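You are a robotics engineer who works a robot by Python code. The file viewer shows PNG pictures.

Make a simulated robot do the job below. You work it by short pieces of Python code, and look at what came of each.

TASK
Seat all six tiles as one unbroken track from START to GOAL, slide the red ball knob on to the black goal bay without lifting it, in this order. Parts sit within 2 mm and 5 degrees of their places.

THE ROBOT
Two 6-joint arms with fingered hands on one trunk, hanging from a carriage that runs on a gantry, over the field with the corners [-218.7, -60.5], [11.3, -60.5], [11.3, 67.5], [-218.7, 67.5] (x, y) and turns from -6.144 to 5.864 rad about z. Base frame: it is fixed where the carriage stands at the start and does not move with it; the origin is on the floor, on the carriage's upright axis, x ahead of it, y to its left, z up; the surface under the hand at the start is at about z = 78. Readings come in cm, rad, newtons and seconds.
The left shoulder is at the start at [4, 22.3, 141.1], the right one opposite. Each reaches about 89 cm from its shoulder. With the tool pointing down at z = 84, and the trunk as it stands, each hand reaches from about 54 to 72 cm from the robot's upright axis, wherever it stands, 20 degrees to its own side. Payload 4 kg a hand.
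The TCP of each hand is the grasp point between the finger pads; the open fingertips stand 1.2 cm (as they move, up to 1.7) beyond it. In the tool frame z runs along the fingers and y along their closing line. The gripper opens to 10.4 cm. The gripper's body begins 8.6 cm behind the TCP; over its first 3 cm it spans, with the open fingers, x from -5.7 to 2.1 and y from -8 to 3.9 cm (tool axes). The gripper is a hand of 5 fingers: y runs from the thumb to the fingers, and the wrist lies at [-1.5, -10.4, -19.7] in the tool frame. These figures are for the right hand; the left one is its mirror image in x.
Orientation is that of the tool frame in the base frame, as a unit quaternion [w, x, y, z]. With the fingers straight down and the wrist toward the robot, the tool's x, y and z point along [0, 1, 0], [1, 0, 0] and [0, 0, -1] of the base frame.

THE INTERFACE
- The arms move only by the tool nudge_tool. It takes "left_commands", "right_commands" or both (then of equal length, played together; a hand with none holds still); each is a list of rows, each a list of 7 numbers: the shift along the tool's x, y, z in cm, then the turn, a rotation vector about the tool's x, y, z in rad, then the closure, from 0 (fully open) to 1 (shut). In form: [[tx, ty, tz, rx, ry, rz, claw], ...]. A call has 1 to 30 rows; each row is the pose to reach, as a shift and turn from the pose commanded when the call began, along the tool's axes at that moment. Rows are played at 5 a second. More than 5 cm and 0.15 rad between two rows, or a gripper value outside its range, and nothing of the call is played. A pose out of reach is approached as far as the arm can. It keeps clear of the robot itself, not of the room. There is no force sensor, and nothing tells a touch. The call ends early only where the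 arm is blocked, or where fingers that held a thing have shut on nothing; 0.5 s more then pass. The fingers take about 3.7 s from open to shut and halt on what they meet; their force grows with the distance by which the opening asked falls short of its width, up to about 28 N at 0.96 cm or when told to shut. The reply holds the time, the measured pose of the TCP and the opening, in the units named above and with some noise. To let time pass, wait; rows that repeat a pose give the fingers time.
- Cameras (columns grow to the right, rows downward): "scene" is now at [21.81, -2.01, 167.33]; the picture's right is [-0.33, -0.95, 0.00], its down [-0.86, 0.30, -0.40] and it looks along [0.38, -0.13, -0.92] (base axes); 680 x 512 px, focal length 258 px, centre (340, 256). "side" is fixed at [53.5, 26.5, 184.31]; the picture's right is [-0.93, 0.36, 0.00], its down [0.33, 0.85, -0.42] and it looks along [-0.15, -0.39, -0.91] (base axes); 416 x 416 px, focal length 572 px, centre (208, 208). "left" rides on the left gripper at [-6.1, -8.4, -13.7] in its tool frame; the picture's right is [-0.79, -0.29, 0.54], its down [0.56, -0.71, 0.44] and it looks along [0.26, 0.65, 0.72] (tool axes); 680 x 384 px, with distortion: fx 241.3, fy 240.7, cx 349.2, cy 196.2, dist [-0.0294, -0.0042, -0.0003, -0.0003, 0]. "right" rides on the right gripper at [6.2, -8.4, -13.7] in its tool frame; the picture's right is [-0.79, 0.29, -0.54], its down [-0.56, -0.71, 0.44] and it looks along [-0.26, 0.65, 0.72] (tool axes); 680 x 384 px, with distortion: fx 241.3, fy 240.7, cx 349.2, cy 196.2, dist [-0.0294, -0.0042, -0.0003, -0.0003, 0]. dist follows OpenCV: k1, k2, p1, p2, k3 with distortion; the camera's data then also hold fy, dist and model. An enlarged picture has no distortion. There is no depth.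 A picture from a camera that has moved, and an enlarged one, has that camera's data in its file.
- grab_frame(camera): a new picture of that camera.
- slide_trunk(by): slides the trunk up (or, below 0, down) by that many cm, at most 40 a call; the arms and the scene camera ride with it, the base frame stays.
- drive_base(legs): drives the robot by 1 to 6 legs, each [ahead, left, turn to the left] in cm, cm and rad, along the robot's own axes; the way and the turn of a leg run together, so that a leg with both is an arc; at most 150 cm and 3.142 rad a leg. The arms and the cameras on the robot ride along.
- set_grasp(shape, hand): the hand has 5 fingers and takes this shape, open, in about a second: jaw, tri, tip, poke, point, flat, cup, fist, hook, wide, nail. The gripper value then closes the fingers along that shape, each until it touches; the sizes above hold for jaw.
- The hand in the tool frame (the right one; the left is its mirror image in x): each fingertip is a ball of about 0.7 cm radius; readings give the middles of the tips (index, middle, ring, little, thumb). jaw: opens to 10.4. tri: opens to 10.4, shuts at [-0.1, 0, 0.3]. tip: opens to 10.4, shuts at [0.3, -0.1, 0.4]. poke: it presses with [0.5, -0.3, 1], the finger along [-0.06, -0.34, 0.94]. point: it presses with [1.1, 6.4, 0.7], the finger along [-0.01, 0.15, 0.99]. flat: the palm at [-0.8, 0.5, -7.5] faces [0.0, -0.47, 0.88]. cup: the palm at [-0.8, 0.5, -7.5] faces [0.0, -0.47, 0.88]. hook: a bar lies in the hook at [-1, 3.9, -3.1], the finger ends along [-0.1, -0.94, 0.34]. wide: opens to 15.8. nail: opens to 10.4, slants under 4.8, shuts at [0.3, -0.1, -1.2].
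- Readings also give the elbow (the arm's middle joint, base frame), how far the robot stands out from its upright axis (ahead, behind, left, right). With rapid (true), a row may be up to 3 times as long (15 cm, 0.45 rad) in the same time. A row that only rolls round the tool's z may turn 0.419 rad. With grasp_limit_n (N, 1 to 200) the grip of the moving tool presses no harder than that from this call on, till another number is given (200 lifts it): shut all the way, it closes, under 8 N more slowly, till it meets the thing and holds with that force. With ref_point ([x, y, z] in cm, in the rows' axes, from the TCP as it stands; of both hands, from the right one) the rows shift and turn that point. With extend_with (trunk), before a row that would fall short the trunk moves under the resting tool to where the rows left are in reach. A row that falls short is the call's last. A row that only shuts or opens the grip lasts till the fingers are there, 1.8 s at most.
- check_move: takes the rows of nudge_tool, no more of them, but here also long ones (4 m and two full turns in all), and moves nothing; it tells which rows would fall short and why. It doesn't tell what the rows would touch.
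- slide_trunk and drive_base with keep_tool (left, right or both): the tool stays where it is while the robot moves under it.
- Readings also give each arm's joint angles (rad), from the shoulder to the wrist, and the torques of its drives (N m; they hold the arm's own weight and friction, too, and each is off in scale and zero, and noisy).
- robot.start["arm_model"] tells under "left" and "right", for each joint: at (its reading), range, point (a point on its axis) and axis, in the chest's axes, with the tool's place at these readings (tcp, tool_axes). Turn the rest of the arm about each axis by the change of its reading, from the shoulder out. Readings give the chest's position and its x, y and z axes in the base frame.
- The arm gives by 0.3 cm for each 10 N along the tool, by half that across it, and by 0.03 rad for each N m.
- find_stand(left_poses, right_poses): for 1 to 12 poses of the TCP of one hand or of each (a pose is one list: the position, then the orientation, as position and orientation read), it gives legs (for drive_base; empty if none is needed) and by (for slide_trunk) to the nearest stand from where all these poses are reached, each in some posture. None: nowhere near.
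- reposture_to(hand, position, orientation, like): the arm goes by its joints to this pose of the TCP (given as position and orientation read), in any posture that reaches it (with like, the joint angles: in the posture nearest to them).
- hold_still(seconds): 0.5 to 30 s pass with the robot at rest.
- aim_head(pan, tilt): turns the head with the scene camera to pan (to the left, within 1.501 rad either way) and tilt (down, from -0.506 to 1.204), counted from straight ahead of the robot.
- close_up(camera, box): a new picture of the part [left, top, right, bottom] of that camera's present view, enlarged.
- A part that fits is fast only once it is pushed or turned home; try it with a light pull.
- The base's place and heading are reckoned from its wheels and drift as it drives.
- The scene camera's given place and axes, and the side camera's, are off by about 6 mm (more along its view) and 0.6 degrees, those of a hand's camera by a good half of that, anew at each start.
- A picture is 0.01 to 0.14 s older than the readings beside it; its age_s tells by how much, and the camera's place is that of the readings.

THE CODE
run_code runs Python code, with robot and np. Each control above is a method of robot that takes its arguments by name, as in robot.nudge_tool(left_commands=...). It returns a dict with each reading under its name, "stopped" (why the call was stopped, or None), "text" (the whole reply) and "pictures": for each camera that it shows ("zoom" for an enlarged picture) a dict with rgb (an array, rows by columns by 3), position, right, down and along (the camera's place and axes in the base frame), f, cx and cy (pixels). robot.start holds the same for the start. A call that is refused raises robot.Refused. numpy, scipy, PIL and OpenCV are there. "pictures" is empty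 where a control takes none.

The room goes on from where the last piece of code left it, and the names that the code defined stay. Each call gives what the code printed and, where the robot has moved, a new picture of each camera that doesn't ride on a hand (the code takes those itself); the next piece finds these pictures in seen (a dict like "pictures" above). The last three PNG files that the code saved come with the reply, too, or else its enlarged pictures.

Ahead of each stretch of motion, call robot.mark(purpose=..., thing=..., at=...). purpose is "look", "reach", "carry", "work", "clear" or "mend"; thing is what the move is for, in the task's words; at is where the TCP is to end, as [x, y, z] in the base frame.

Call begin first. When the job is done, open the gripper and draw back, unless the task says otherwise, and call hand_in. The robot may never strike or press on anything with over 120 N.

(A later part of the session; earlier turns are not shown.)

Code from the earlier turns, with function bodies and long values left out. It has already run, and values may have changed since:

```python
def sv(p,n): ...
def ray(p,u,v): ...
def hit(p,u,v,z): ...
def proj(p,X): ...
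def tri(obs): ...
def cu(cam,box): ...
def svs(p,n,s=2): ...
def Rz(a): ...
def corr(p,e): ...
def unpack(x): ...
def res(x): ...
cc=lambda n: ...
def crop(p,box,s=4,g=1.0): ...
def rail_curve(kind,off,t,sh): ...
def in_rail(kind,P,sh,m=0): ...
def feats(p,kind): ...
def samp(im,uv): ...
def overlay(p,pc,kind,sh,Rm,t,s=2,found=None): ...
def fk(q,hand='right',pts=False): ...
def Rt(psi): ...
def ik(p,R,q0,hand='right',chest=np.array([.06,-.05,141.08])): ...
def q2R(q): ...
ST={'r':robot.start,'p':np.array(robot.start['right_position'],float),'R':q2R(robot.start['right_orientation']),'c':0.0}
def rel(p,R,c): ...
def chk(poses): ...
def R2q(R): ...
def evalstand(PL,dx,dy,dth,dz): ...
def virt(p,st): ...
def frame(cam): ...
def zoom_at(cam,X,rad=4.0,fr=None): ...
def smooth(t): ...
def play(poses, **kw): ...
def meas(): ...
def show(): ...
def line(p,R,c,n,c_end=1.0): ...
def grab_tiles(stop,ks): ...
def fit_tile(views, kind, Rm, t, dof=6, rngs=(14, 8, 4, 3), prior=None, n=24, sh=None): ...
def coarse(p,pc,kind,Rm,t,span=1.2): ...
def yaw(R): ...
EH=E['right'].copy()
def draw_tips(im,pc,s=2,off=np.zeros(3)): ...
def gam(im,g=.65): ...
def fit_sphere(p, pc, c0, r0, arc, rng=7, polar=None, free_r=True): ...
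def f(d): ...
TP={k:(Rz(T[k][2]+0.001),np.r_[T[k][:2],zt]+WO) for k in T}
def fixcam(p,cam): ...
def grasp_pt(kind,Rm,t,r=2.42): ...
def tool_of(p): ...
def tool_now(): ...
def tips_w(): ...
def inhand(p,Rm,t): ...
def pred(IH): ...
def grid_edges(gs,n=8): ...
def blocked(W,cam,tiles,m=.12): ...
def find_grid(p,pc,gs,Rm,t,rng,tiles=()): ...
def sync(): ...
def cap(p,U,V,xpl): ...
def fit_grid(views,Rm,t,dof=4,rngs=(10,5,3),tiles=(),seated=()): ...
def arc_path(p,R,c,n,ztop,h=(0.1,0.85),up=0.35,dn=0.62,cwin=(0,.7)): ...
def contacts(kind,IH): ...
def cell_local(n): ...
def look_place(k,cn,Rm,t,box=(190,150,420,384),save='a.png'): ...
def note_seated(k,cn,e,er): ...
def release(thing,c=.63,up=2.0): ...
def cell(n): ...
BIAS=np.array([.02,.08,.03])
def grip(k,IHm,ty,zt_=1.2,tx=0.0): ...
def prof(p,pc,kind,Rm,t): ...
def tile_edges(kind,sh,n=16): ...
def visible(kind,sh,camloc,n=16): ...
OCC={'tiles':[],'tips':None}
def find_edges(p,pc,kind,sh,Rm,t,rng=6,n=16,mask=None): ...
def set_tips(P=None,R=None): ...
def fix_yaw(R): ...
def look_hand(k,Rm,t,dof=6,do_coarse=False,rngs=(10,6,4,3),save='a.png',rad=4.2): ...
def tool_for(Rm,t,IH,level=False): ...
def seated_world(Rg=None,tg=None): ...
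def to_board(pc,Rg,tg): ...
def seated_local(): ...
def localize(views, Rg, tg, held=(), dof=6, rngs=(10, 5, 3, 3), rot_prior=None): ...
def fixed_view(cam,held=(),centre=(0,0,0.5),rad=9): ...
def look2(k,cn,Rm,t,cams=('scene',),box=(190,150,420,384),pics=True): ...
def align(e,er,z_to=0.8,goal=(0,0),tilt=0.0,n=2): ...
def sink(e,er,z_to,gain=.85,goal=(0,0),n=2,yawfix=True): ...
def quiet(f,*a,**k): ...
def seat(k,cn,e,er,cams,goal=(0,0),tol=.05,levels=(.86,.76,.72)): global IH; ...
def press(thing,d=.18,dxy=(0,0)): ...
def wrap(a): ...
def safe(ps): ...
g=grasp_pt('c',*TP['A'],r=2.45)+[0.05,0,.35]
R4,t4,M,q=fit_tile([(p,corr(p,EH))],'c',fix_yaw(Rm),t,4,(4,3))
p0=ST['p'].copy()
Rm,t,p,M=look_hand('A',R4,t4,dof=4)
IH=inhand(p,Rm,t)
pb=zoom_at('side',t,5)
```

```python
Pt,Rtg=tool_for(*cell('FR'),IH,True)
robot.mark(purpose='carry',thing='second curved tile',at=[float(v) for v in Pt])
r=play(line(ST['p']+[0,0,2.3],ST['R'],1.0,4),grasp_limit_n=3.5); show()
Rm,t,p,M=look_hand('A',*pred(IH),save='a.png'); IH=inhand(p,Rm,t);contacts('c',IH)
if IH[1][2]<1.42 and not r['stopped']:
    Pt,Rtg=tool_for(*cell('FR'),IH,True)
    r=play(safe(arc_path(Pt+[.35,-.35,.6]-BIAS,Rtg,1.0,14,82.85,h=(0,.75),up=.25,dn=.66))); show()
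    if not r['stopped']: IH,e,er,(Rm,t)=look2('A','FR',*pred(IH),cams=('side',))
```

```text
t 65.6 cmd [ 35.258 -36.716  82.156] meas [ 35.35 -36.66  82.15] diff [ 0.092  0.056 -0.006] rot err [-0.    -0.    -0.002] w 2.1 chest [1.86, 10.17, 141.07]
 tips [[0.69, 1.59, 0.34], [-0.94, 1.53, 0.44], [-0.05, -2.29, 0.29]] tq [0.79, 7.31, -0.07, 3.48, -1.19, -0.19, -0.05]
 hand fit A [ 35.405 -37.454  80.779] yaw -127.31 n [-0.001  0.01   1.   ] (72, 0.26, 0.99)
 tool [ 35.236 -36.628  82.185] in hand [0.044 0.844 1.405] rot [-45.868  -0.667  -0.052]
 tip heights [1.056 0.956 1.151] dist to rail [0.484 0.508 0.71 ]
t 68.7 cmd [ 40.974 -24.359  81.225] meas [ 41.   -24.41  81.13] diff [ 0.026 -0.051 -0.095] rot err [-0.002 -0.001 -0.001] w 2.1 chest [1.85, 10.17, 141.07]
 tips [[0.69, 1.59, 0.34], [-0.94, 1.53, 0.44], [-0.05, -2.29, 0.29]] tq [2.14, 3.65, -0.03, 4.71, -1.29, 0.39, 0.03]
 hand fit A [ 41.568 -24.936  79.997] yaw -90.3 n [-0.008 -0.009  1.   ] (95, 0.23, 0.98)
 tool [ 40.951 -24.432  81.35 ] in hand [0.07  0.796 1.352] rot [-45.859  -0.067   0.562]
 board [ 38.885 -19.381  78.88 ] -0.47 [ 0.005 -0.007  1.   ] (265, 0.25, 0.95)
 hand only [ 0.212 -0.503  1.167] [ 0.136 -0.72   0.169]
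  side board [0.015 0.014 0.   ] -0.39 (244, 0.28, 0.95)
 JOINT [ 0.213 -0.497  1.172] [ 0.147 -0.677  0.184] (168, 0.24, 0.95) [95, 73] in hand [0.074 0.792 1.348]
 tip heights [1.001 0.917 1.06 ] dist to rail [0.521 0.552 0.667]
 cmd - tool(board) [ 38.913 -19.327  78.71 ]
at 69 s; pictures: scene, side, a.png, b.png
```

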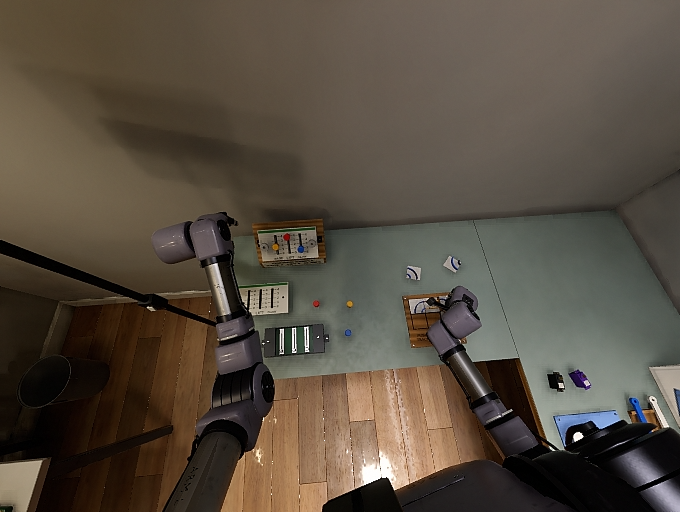

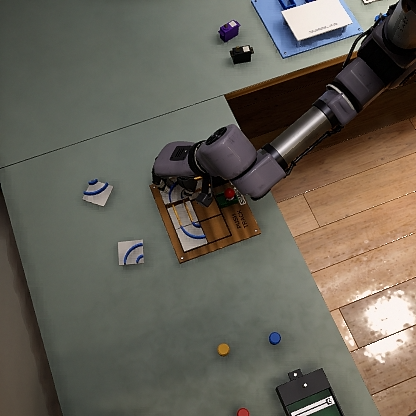

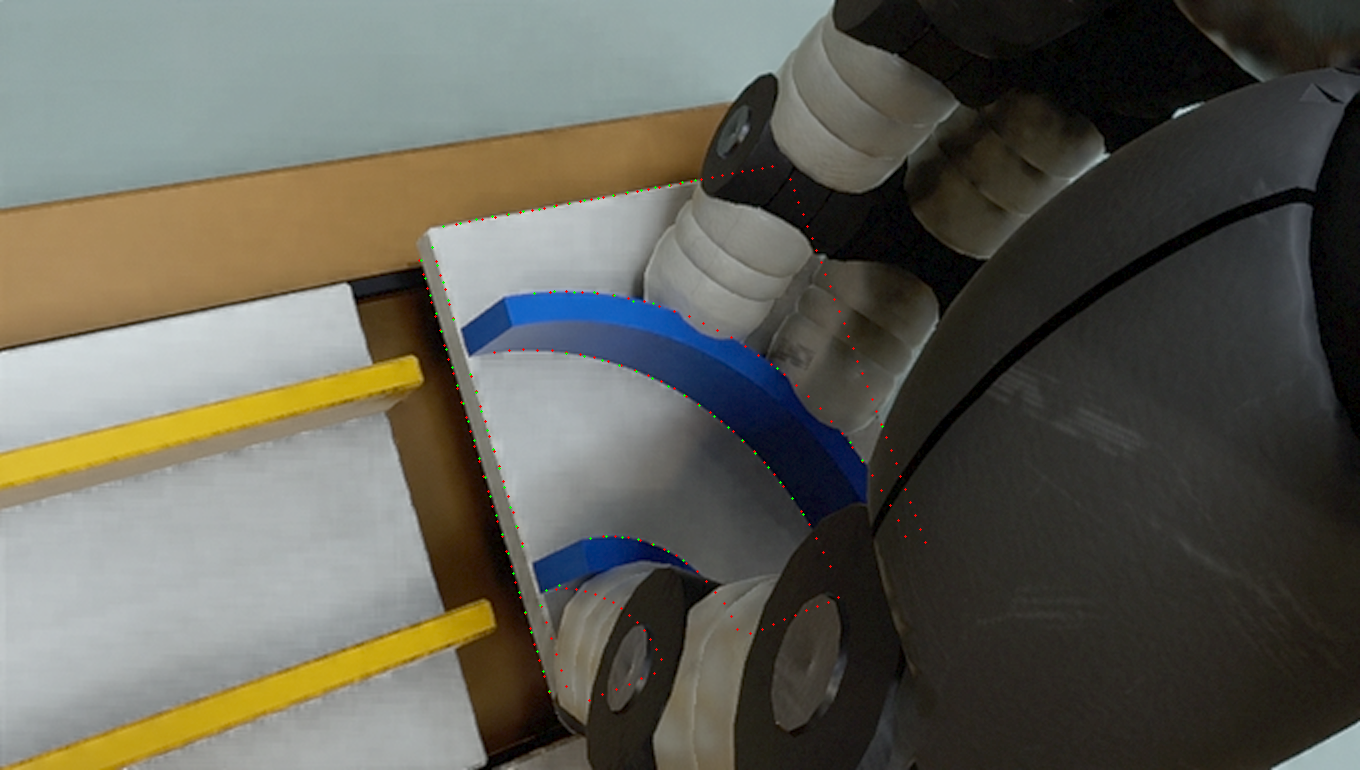

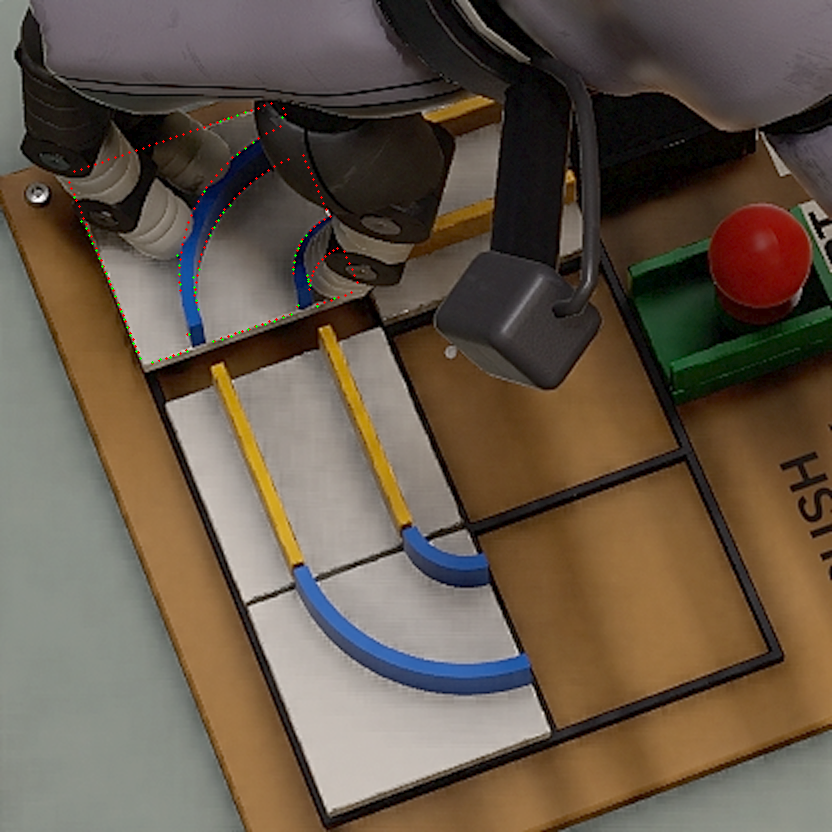

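```python
e,er,(Rm,t)=seat('A','FR',e,er,('side',),goal=(0.02,0.01))
```

```text
t 69.4 cmd [ 40.794 -23.876  80.913] meas [ 40.68 -23.91  81.03] diff [-0.114 -0.034  0.117] rot err [ 0.     0.    -0.001] w 2.1 chest [1.86, 10.16, 141.07]
 tips [[0.69, 1.59, 0.34], [-0.94, 1.53, 0.44], [-0.05, -2.29, 0.29]] tq [1.78, 3.92, -0.22, 4.6, -1.18, 0.37, 0.02]
 hand only [0.013 0.057 0.931] [ 0.129 -0.827  0.124]
 JOINT [0.017 0.051 0.92 ] [ 0.074 -0.848  0.154] (158, 0.22, 0.95) [90, 68] in hand [0.071 0.798 1.356]
 tip heights [1.01  0.925 1.071] dist to rail [0.516 0.546 0.673]
 cmd - tool(board) [ 38.931 -19.401  78.643]
t 70.1 cmd [ 40.796 -23.896  80.393] meas [ 40.76 -23.86  80.54] diff [-0.036  0.036  0.147] rot err [-0.002 -0.001 -0.001] w 2.1 chest [1.86, 10.17, 141.07]
 tips [[0.69, 1.59, 0.34], [-0.94, 1.53, 0.44], [-0.05, -2.29, 0.29]] tq [2.08, 3.39, -0.06, 4.7, -1.23, 0.42, 0.04]
 hand only [-0.021  0.06   0.486] [ 0.045 -0.463  0.062]
 JOINT [-0.013  0.045  0.459] [-0.006 -0.512  0.108] (134, 0.15, 0.98) [68, 66] in hand [0.067 0.784 1.332]
 tip heights [0.991 0.897 1.037] dist to rail [0.527 0.559 0.66 ]
 cmd - tool(board) [ 38.949 -19.407  78.608]
at 70 s; pictures: scene, side, a.png, b.png
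```

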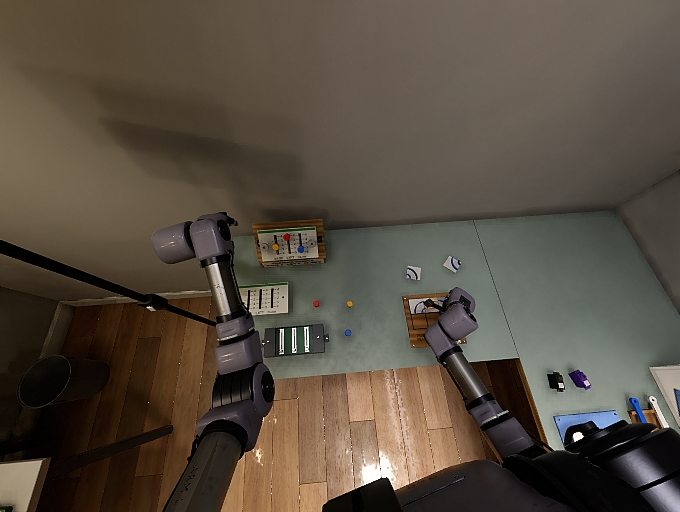

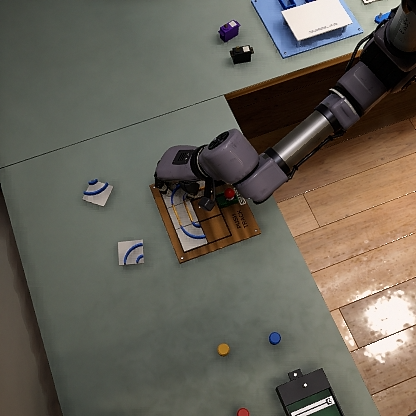

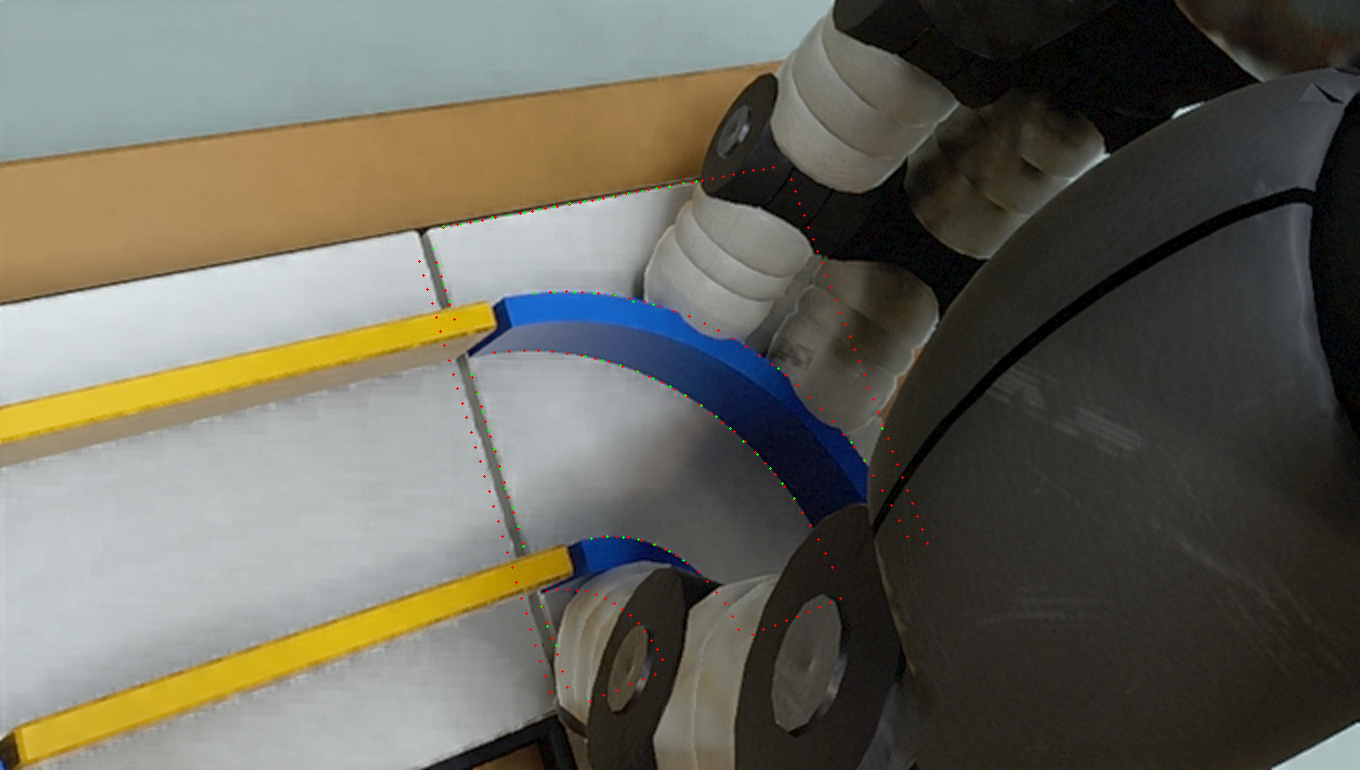

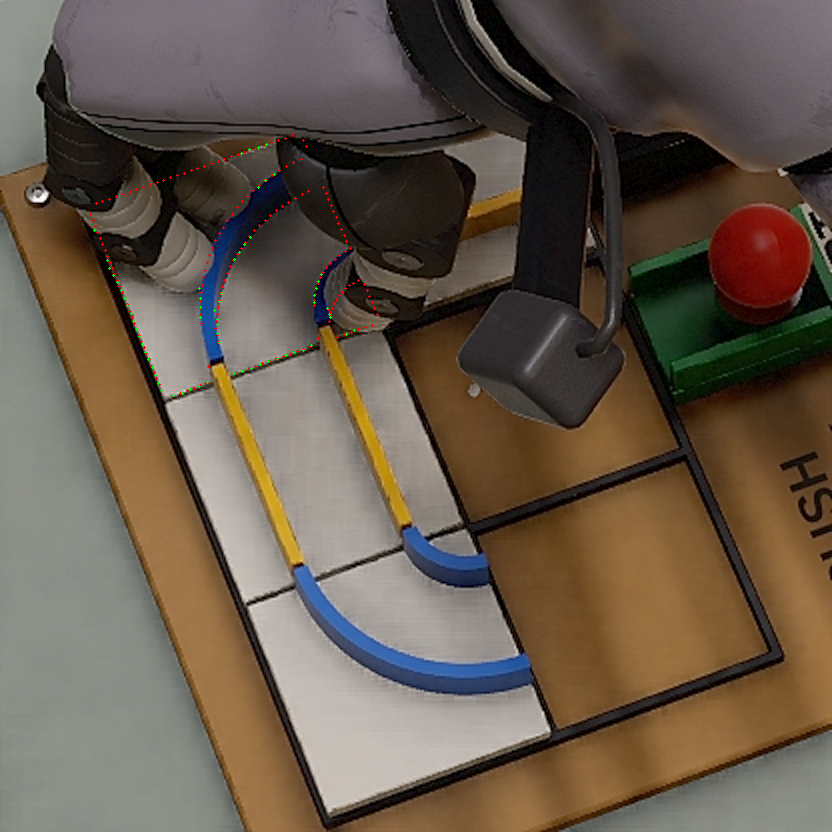

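```python
press('second curved tile',.17)
IH,e,er,(Rm,t)=quiet(look2,'A','FR',*pred(IH),cams=('side',),pics=False)
assert e[2]<.5
release('second curved tile')
_,e,er,_=quiet(look2,'A','FR',Rm,t,cams=('side',)); note_seated('A','FR',e,er*[0,0,1])
assert e[2]<.52
g=grasp_pt('c',*TP['D'],r=2.45)+[0.2,0.03,.35]
robot.mark(purpose='reach',thing='third curved tile',at=[float(v) for v in g-[0,0,.3]])
r=play(safe(arc_path(g-BIAS*[0,.5,1],Rt(wrap(yaw(TP['D'][0])+45)),0.62,13,82.7,h=(0,.78),dn=.58))); show()
OCC['tiles']=seated_world()
Rm,t,p,M=look_hand('D',*TP['D'],dof=4,do_coarse=True,save='c.png'); IH=inhand(p,Rm,t);contacts('c',IH)
```

```text
t 70.5 cmd [ 40.796 -23.896  80.223] meas [ 40.79 -23.83  80.5 ] diff [-0.006  0.066  0.277] rot err [-0.002 -0.001 -0.001] w 2.11 chest [1.86, 10.15, 141.08]
 tips [[0.69, 1.59, 0.34], [-0.94, 1.53, 0.44], [-0.05, -2.29, 0.29]] tq [1.79, 2.59, -0.01, 3.7, -0.61, 0.53, -0.01]
 hand only [-0.014  0.069  0.459] [-0.208 -0.258  0.064]
 JOINT [0.004 0.034 0.4  ] [-0.341 -0.403  0.127] (131, 0.17, 0.97) [65, 66] in hand [0.022 0.806 1.343]
 tip heights [1.004 0.901 1.055] dist to rail [0.513 0.53  0.692]
 cmd - tool(board) [ 38.917 -19.444  78.486]
t 72.8 cmd [ 40.796 -23.896  82.223] meas [ 40.84 -23.79  82.5 ] diff [0.044 0.106 0.277] rot err [ 0.     0.    -0.001] w 3.77 chest [1.86, 10.17, 141.07]
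 tips [[0.81, 2.61, 0.39], [-1.0, 2.66, 0.38], [0.01, -2.69, 0.31]] tq [1.42, 4.05, -0.01, 4.53, -1.14, 0.25, -0.07]
 hand only [0.022 0.064 0.493] [-0.608 -0.203  0.027]
 JOINT [0.031 0.042 0.458] [-0.689 -0.327  0.01 ] (213, 0.18, 0.96) [107, 106] in hand [-0.017  0.8    3.269]
 tip heights [2.883 2.878 2.963] dist to rail [1.55  1.653 1.073]
 cmd - tool(board) [ 38.882 -19.487  78.505]
t 75.9 cmd [ 53.224 -15.023  80.088] meas [ 53.27 -15.01  80.11] diff [0.046 0.013 0.022] rot err [-0.001  0.002 -0.   ] w 3.78 chest [1.86, 10.17, 141.07]
 tips [[0.8, 2.67, 0.41], [-1.0, 2.66, 0.38], [0.01, -2.69, 0.31]] tq [9.18, 0.73, -0.07, 4.91, -1.38, 0.08, -0.05]
 hand fit D [ 53.664 -15.895  78.545] yaw -105.81 n [0. 0. 1.] (86, 0.23, 0.99)
 tool [ 53.252 -14.968  80.099] in hand [-0.089  1.013  1.553] rot [-44.951  -0.089   0.11 ]
 tip heights [1.139 1.172 1.248] dist to rail [1.421 1.413 0.955]
at 76 s; pictures: scene, side, a.png, b.png, c.png
```

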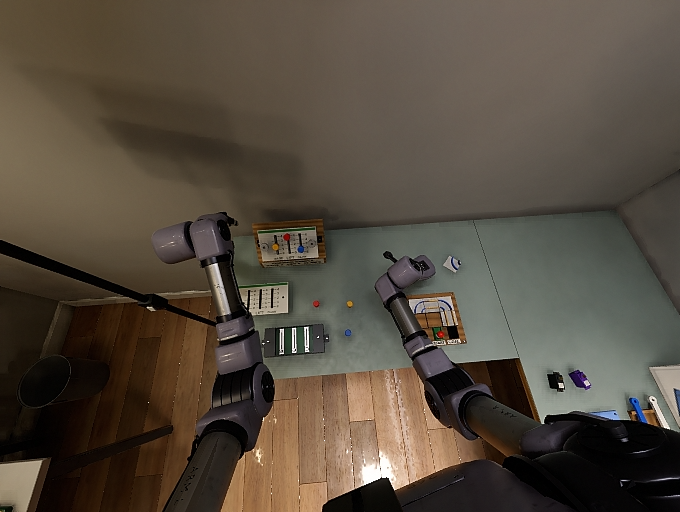

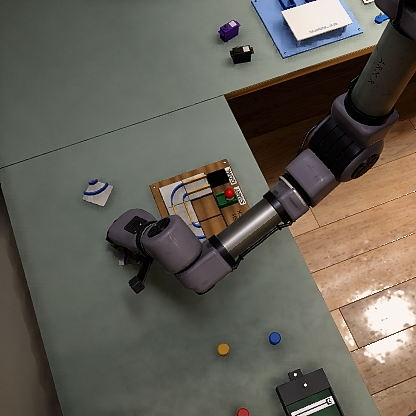

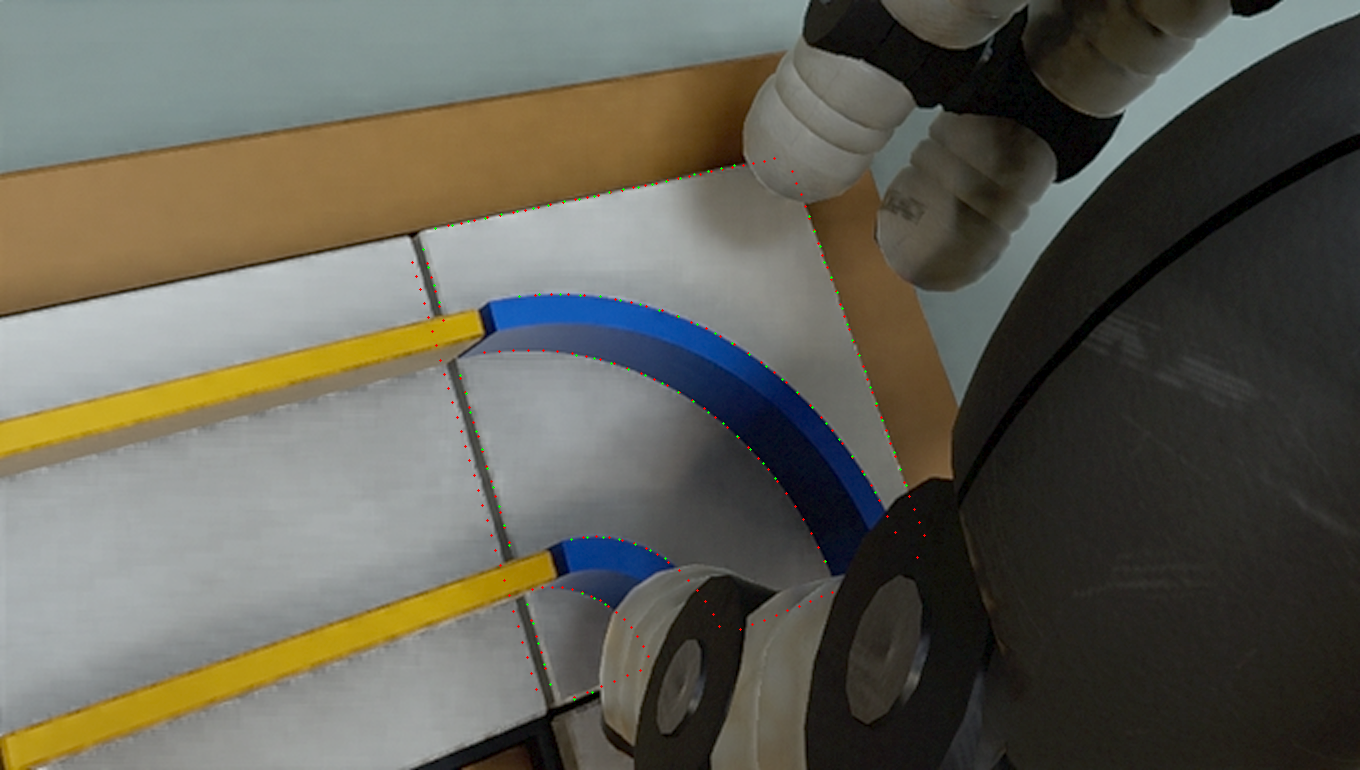

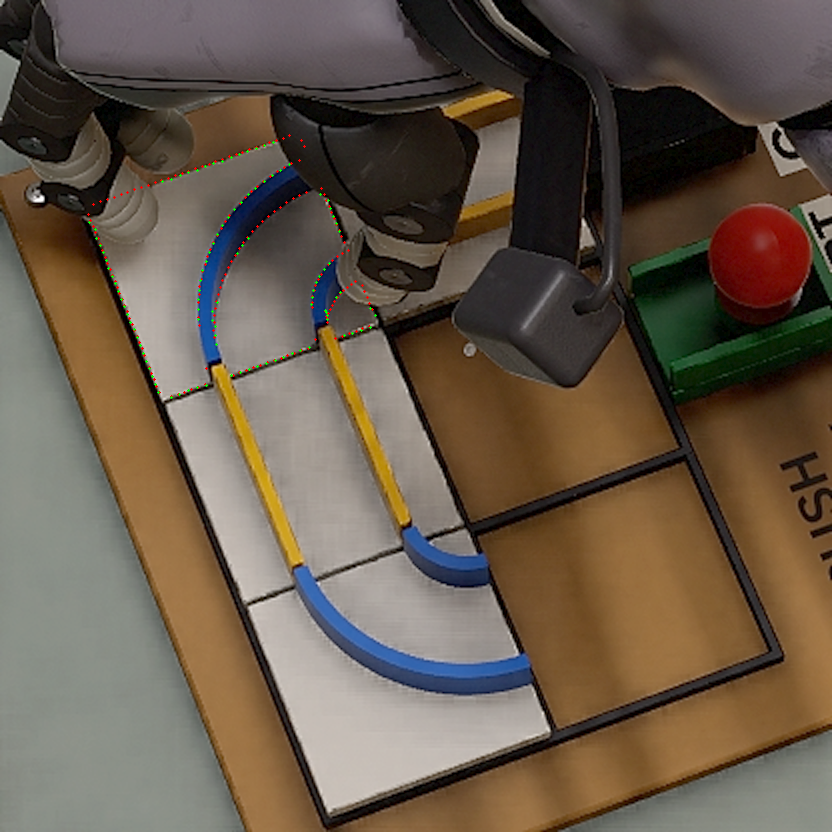

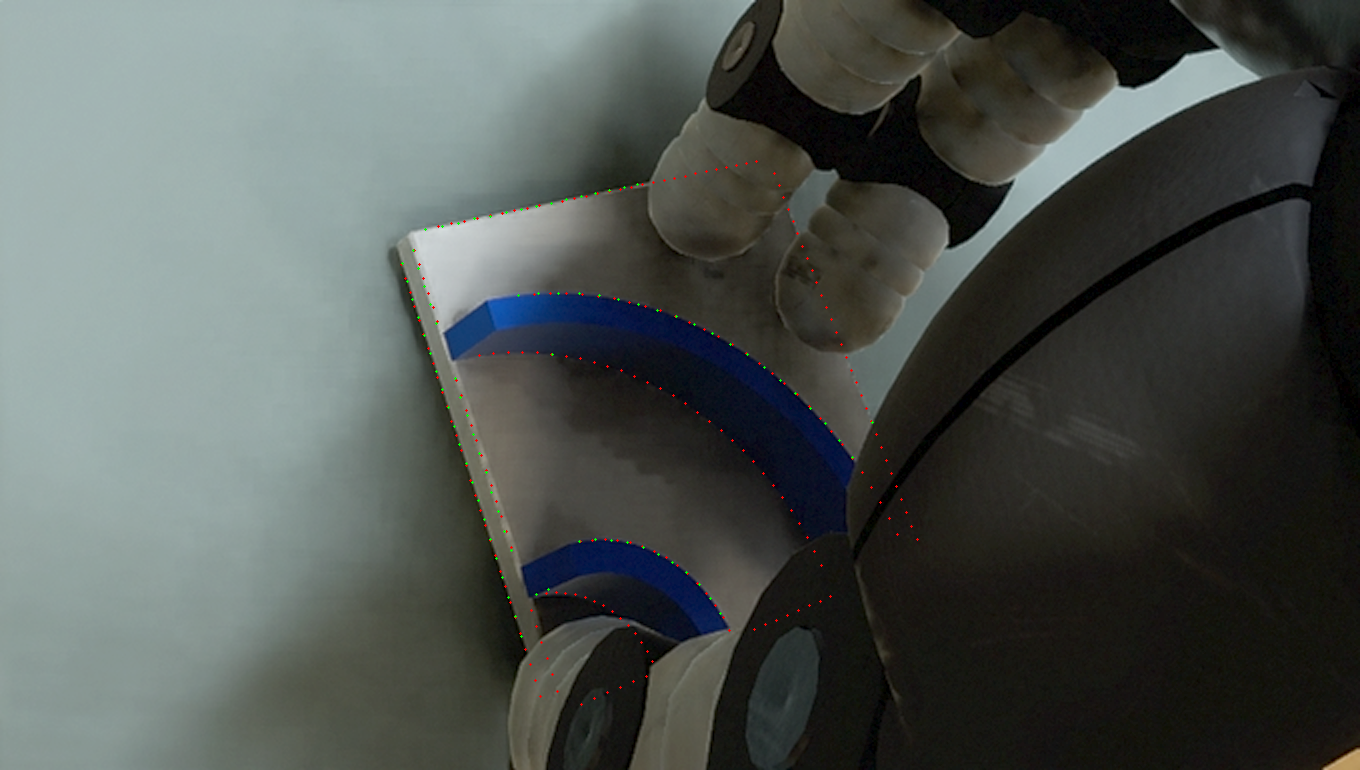

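```python
def grip(k,IHm,ty,zt_=1.2,tx=0.0):
    d=ST['R']@(IHm[1]-[tx,ty,zt_]);p0=ST['p']+d;R_=ST['R'];print(' corr',d)
    play([(p0-[0,0,d[2]*.5],R_,.67),(p0,R_,.69),(p0,R_,1.0),(p0+[0,0,.1],R_,1.0)],grasp_limit_n=4.5); show()
grip('D',IH,1.05,zt_=1.22,tx=-.02)
Rm,t,p,M=look_hand('D',Rm,t,dof=4); IH=inhand(p,Rm,t);contacts('c',IH)
if IH[1][2]<1.36:
    Pt,Rtg=tool_for(*cell('NM'),IH,True)
    robot.mark(purpose='carry',thing='third curved tile',at=[float(v) for v in Pt])
    r=play(line(ST['p']+[0,0,2.3],ST['R'],1.0,4),grasp_limit_n=3.5); show()
    Rm,t,p,M=look_hand('D',*pred(IH),save='b.png'); IH=inhand(p,Rm,t);contacts('c',IH)
```

```text
corr [-0.078 -0.001 -0.333]
t 78.1 cmd [ 53.146 -15.024  79.855] meas [ 53.05 -14.99  79.84] diff [-0.096  0.034 -0.015] rot err [-0.001  0.002 -0.   ] w 2.03 chest [1.86, 10.17, 141.06]
 tips [[0.69, 1.43, 0.37], [-1.01, 1.48, 0.4], [-0.08, -2.26, 0.29]] tq [9.18, 0.75, -0.15, 4.16, -1.15, 0.06, -0.01]
 hand fit D [ 53.531 -15.739  78.659] yaw -106.4 n [0. 0. 1.] (74, 0.23, 0.95)
 tool [ 53.205 -14.987  80.034] in hand [-0.083  0.816  1.374] rot [-45.633  -0.047   0.008]
 tip heights [1.003 0.974 1.086] dist to rail [0.365 0.46  0.688]
at 78 s; pictures: scene, side, a.png
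```

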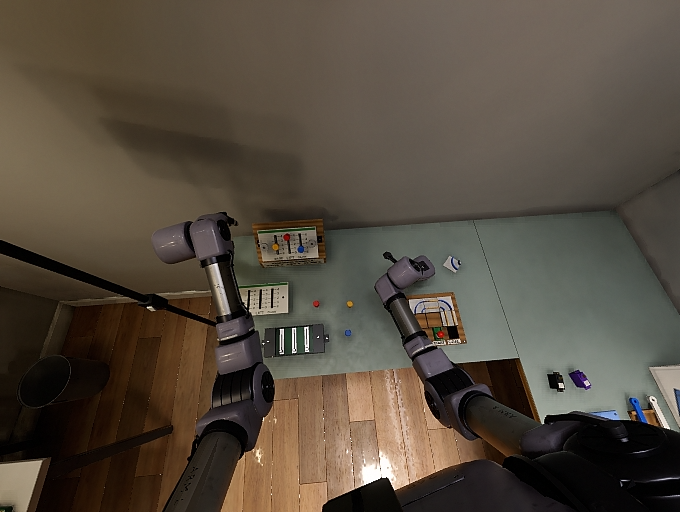

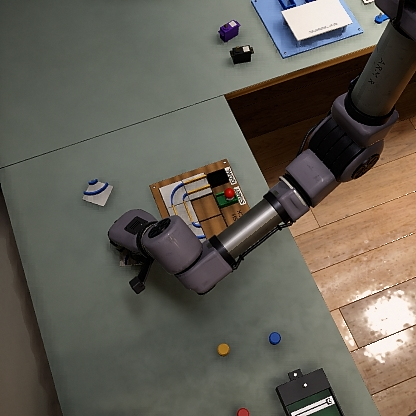

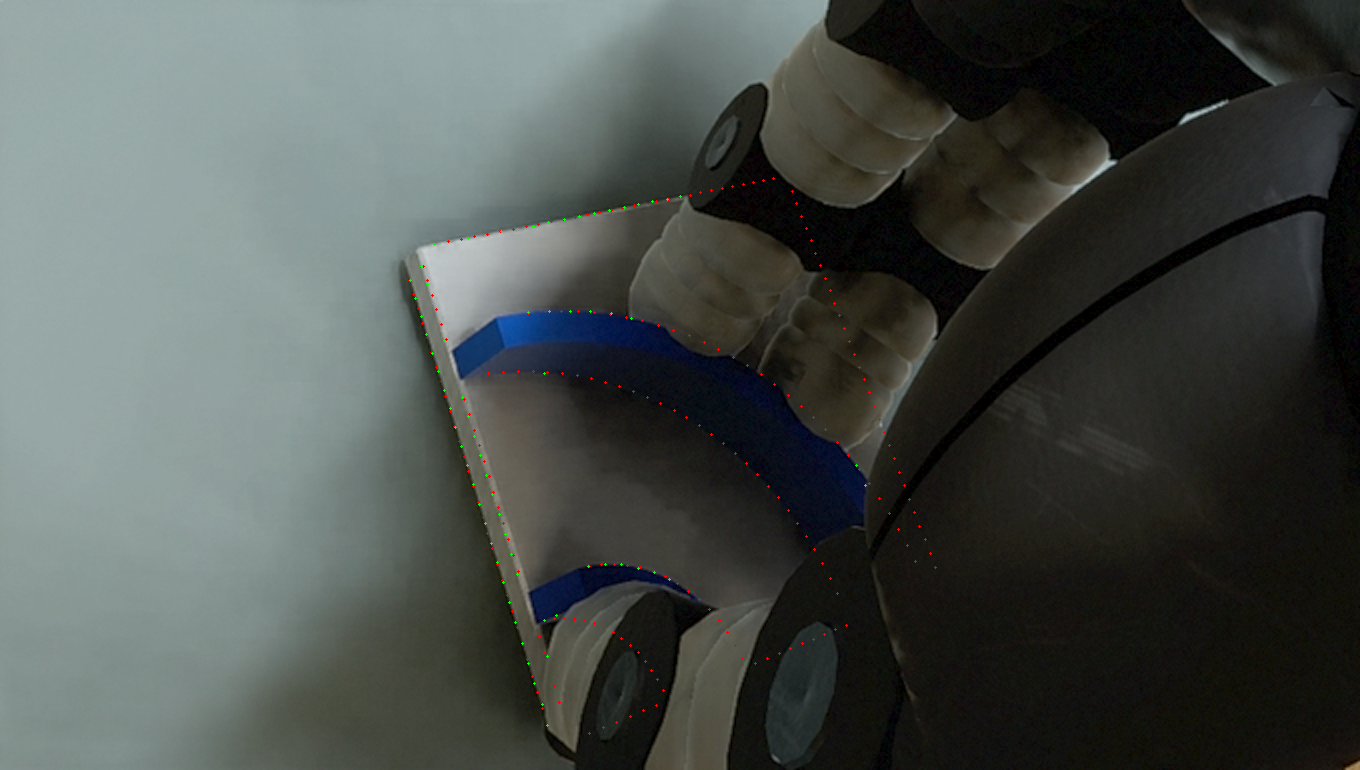

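```python
BC=np.array([38.88,-19.42,78.78])
Pt,Rtg=tool_for(*cell('NM'),IH,True)
robot.mark(purpose='carry',thing='third curved tile',at=[float(v) for v in Pt])
r=play(line(ST['p']+[0,0,2.3],ST['R'],1.0,4),grasp_limit_n=3.5); show()
Rm,t,p,M=look_hand('D',*pred(IH),save='c.png'); IH=inhand(p,Rm,t);contacts('c',IH)
if IH[1][2]<1.48 and not r['stopped']:
    Pt,Rtg=tool_for(*cell('NM'),IH,True)
    r=play(safe(arc_path(Pt+[.28,.25,.9]-BIAS,Rtg,1.0,15,82.85,h=(0,.72),up=.22,dn=.67))); show()
    if not r['stopped']: IH,e,er,(Rm,t)=look2('D','NM',*pred(IH),cams=('side',))
```

```text
t 79.4 cmd [ 53.146 -15.024  82.155] meas [ 53.1  -15.02  82.19] diff [-0.046  0.004  0.035] rot err [-0.001  0.004 -0.   ] w 1.97 chest [1.86, 10.17, 141.07]
 tips [[0.69, 1.43, 0.37], [-1.01, 1.48, 0.4], [-0.03, -2.3, 0.35]] tq [9.45, 0.86, -0.16, 4.68, -1.36, 0.22, 0.02]
 hand fit D [ 53.466 -15.761  81.084] yaw -107.23 n [0.02  0.04  0.999] (64, 0.08, 0.95)
 tool [ 53.162 -15.035  82.346] in hand [-0.086  0.785  1.26 ] rot [-46.53   -1.563  -1.988]
 tip heights [0.899 0.808 0.996] dist to rail [0.404 0.529 0.67 ]
t 82.7 cmd [ 36.123 -18.627  81.36 ] meas [ 36.   -18.56  81.41] diff [-0.123  0.067  0.05 ] rot err [-0.004 -0.002 -0.004] w 1.97 chest [1.86, 10.17, 141.07]
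 tips [[0.69, 1.43, 0.37], [-1.01, 1.48, 0.4], [-0.03, -2.3, 0.35]] tq [0.33, 1.6, -0.01, 4.82, -1.17, 0.23, -0.02]
 hand fit D [ 36.489 -19.123  79.955] yaw -90.34 n [-0.004  0.002  1.   ] (89, 0.24, 0.99)
 tool [ 35.977 -18.497  81.336] in hand [-0.094  0.801  1.382] rot [-46.347  -0.128   0.09 ]
 board [ 38.742 -19.341  78.751] -0.22 [ 0.005 -0.008  1.   ] (335, 0.26, 0.95)
 hand only [0.251 0.22  1.191] [-0.581 -0.513 -0.117]
  side board [0.015 0.024 0.   ] -0.36 (280, 0.25, 0.92)
 JOINT [0.242 0.241 1.225] [-0.187 -0.504 -0.033] (157, 0.23, 0.93) [87, 70] in hand [-0.085  0.78   1.347]
 tip heights [0.974 0.955 0.988] dist to rail [0.391 0.498 0.697]
 cmd - tool(board) [ 38.898 -19.501  78.797]
at 83 s; pictures: scene, side, c.png, a.png, b.png
```

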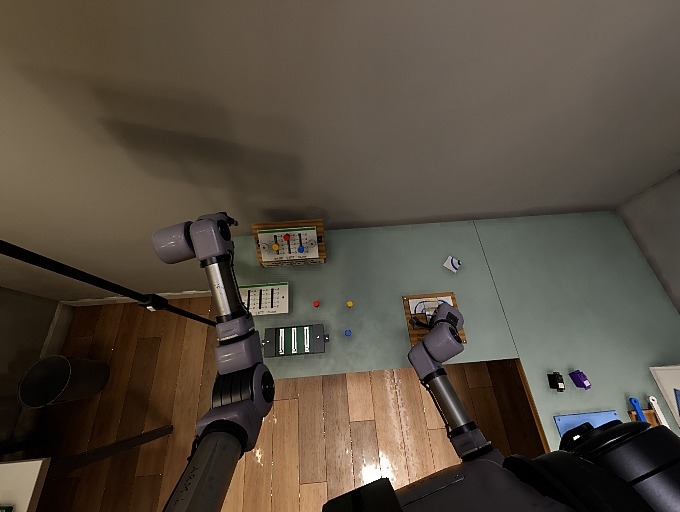

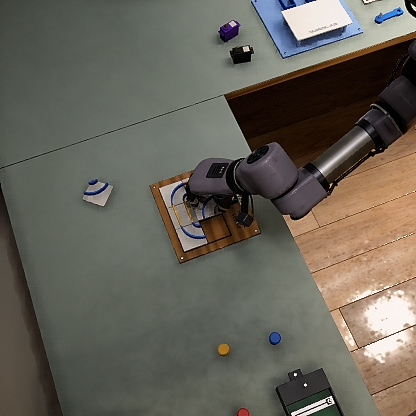

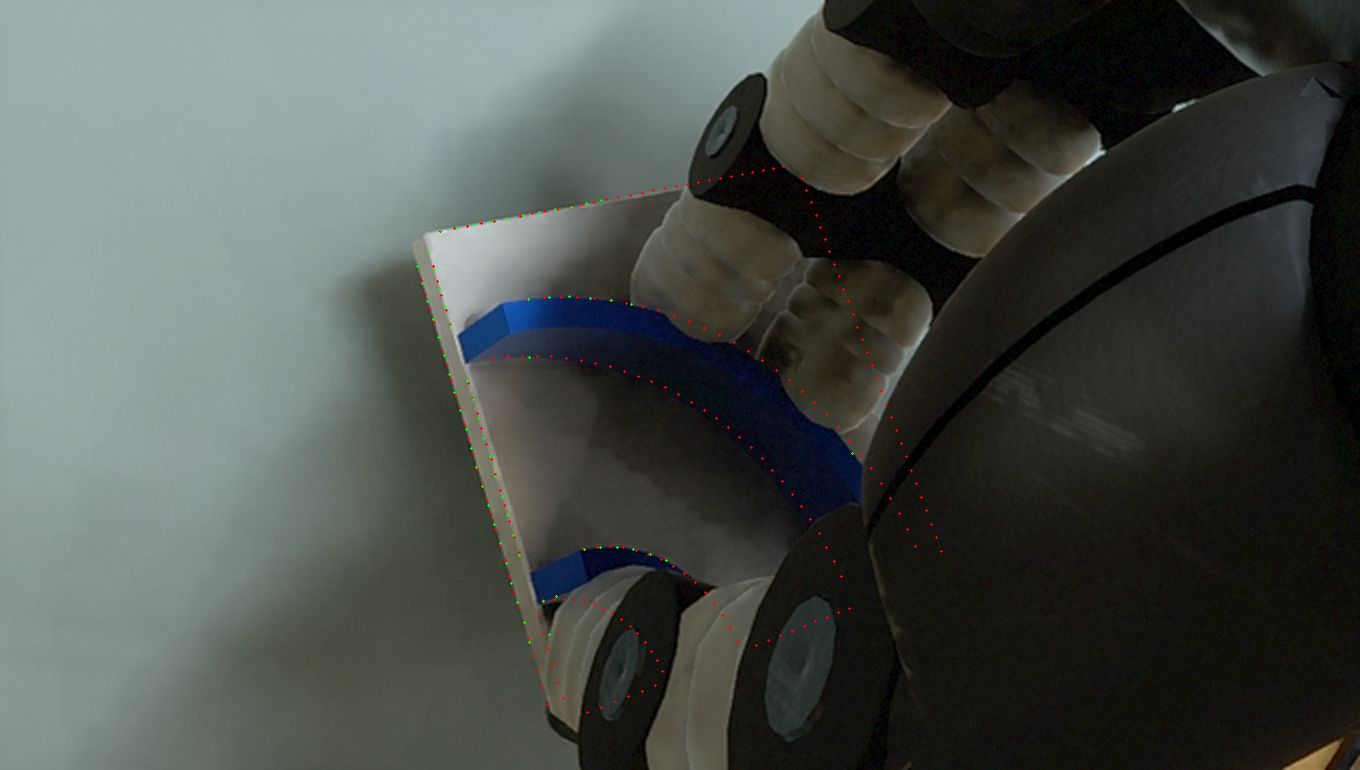

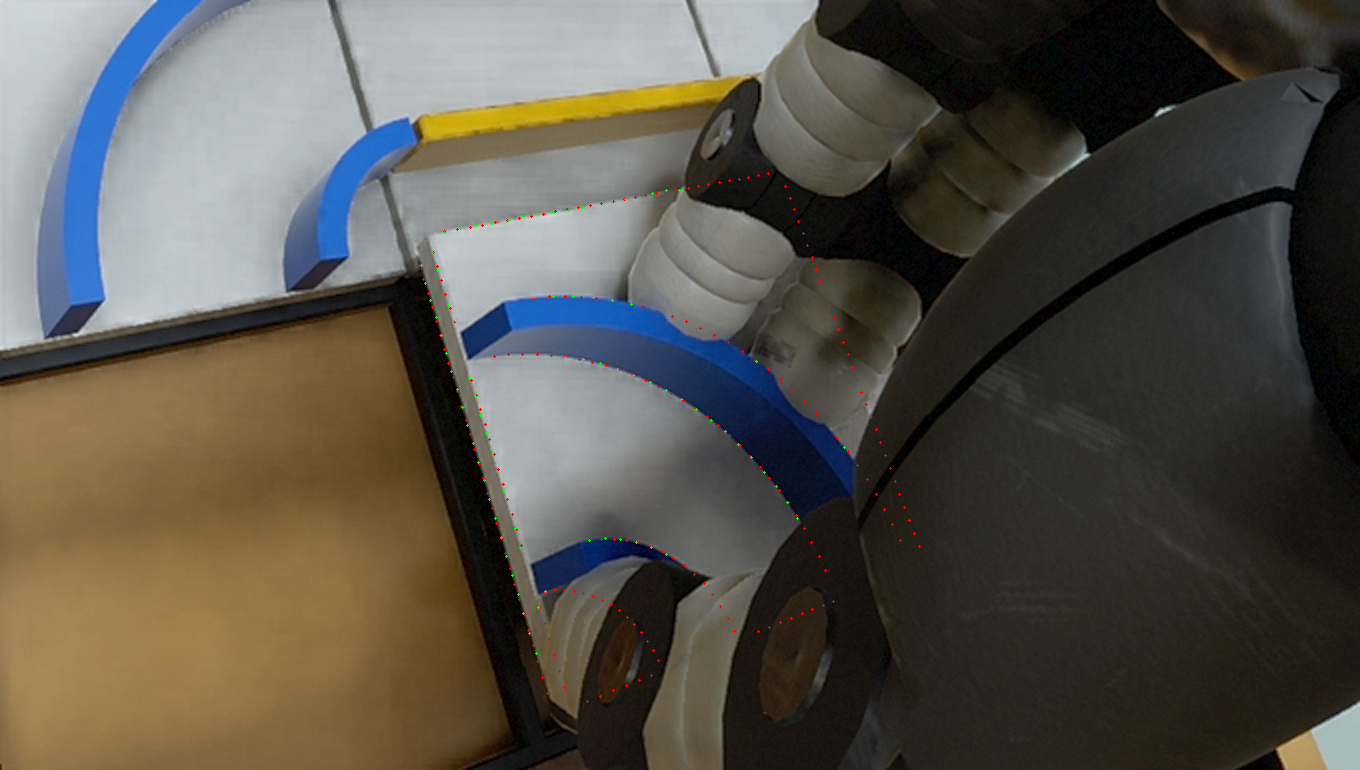

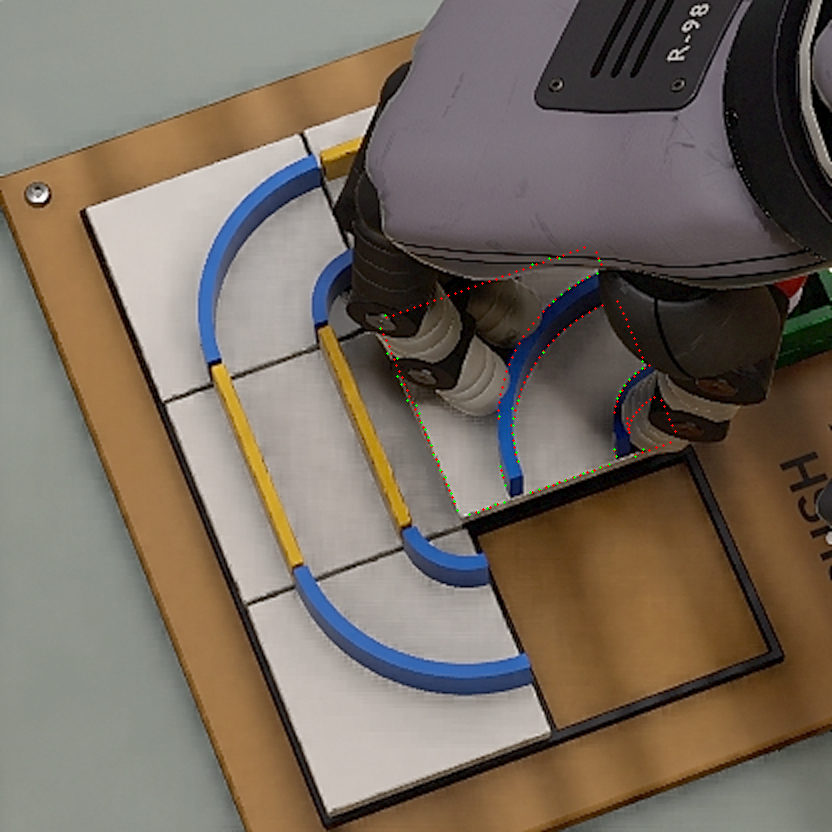

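```python
e,er,(Rm,t)=seat('D','NM',e,er,('side',),goal=(0.0,0.0),levels=(1.0,.9,.85))
```

```text
t 83.2 cmd [ 35.891 -18.854  81.135] meas [ 35.8  -18.9   81.15] diff [-0.091 -0.046  0.015] rot err [-0.004 -0.002 -0.004] w 1.97 chest [1.85, 10.17, 141.07]
 tips [[0.69, 1.43, 0.37], [-1.01, 1.48, 0.4], [-0.03, -2.3, 0.35]] tq [-0.2, 1.62, -0.14, 4.77, -1.27, 0.4, 0.01]
 hand only [-0.016 -0.037  0.949] [-0.754 -0.514 -0.136]
 JOINT [-0.021 -0.019  0.973] [-0.441 -0.514 -0.03 ] (158, 0.25, 0.93) [87, 71] in hand [-0.089  0.796  1.374]
 tip heights [1.001 0.978 1.024] dist to rail [0.378 0.485 0.711]
 cmd - tool(board) [ 38.94  -19.485  78.798]
t 83.9 cmd [ 35.902 -18.845  80.562] meas [ 35.83 -18.79  80.52] diff [-0.072  0.055 -0.042] rot err [-0.004 -0.002 -0.004] w 1.97 chest [1.86, 10.17, 141.07]
 tips [[0.69, 1.43, 0.37], [-1.01, 1.48, 0.4], [-0.03, -2.3, 0.35]] tq [0.46, 1.38, -0.23, 4.83, -1.24, 0.38, 0.03]
 hand only [-0.037 -0.047  0.347] [-0.963 -0.664 -0.059]
 JOINT [-0.055  0.003  0.419] [-0.254 -0.529  0.153] (155, 0.22, 0.93) [86, 69] in hand [-0.073  0.768  1.315]
 tip heights [0.942 0.923 0.958] dist to rail [0.403 0.511 0.685]
 cmd - tool(board) [ 38.977 -19.467  78.837]
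at 84 s; pictures: scene, side, a.png, b.png
```

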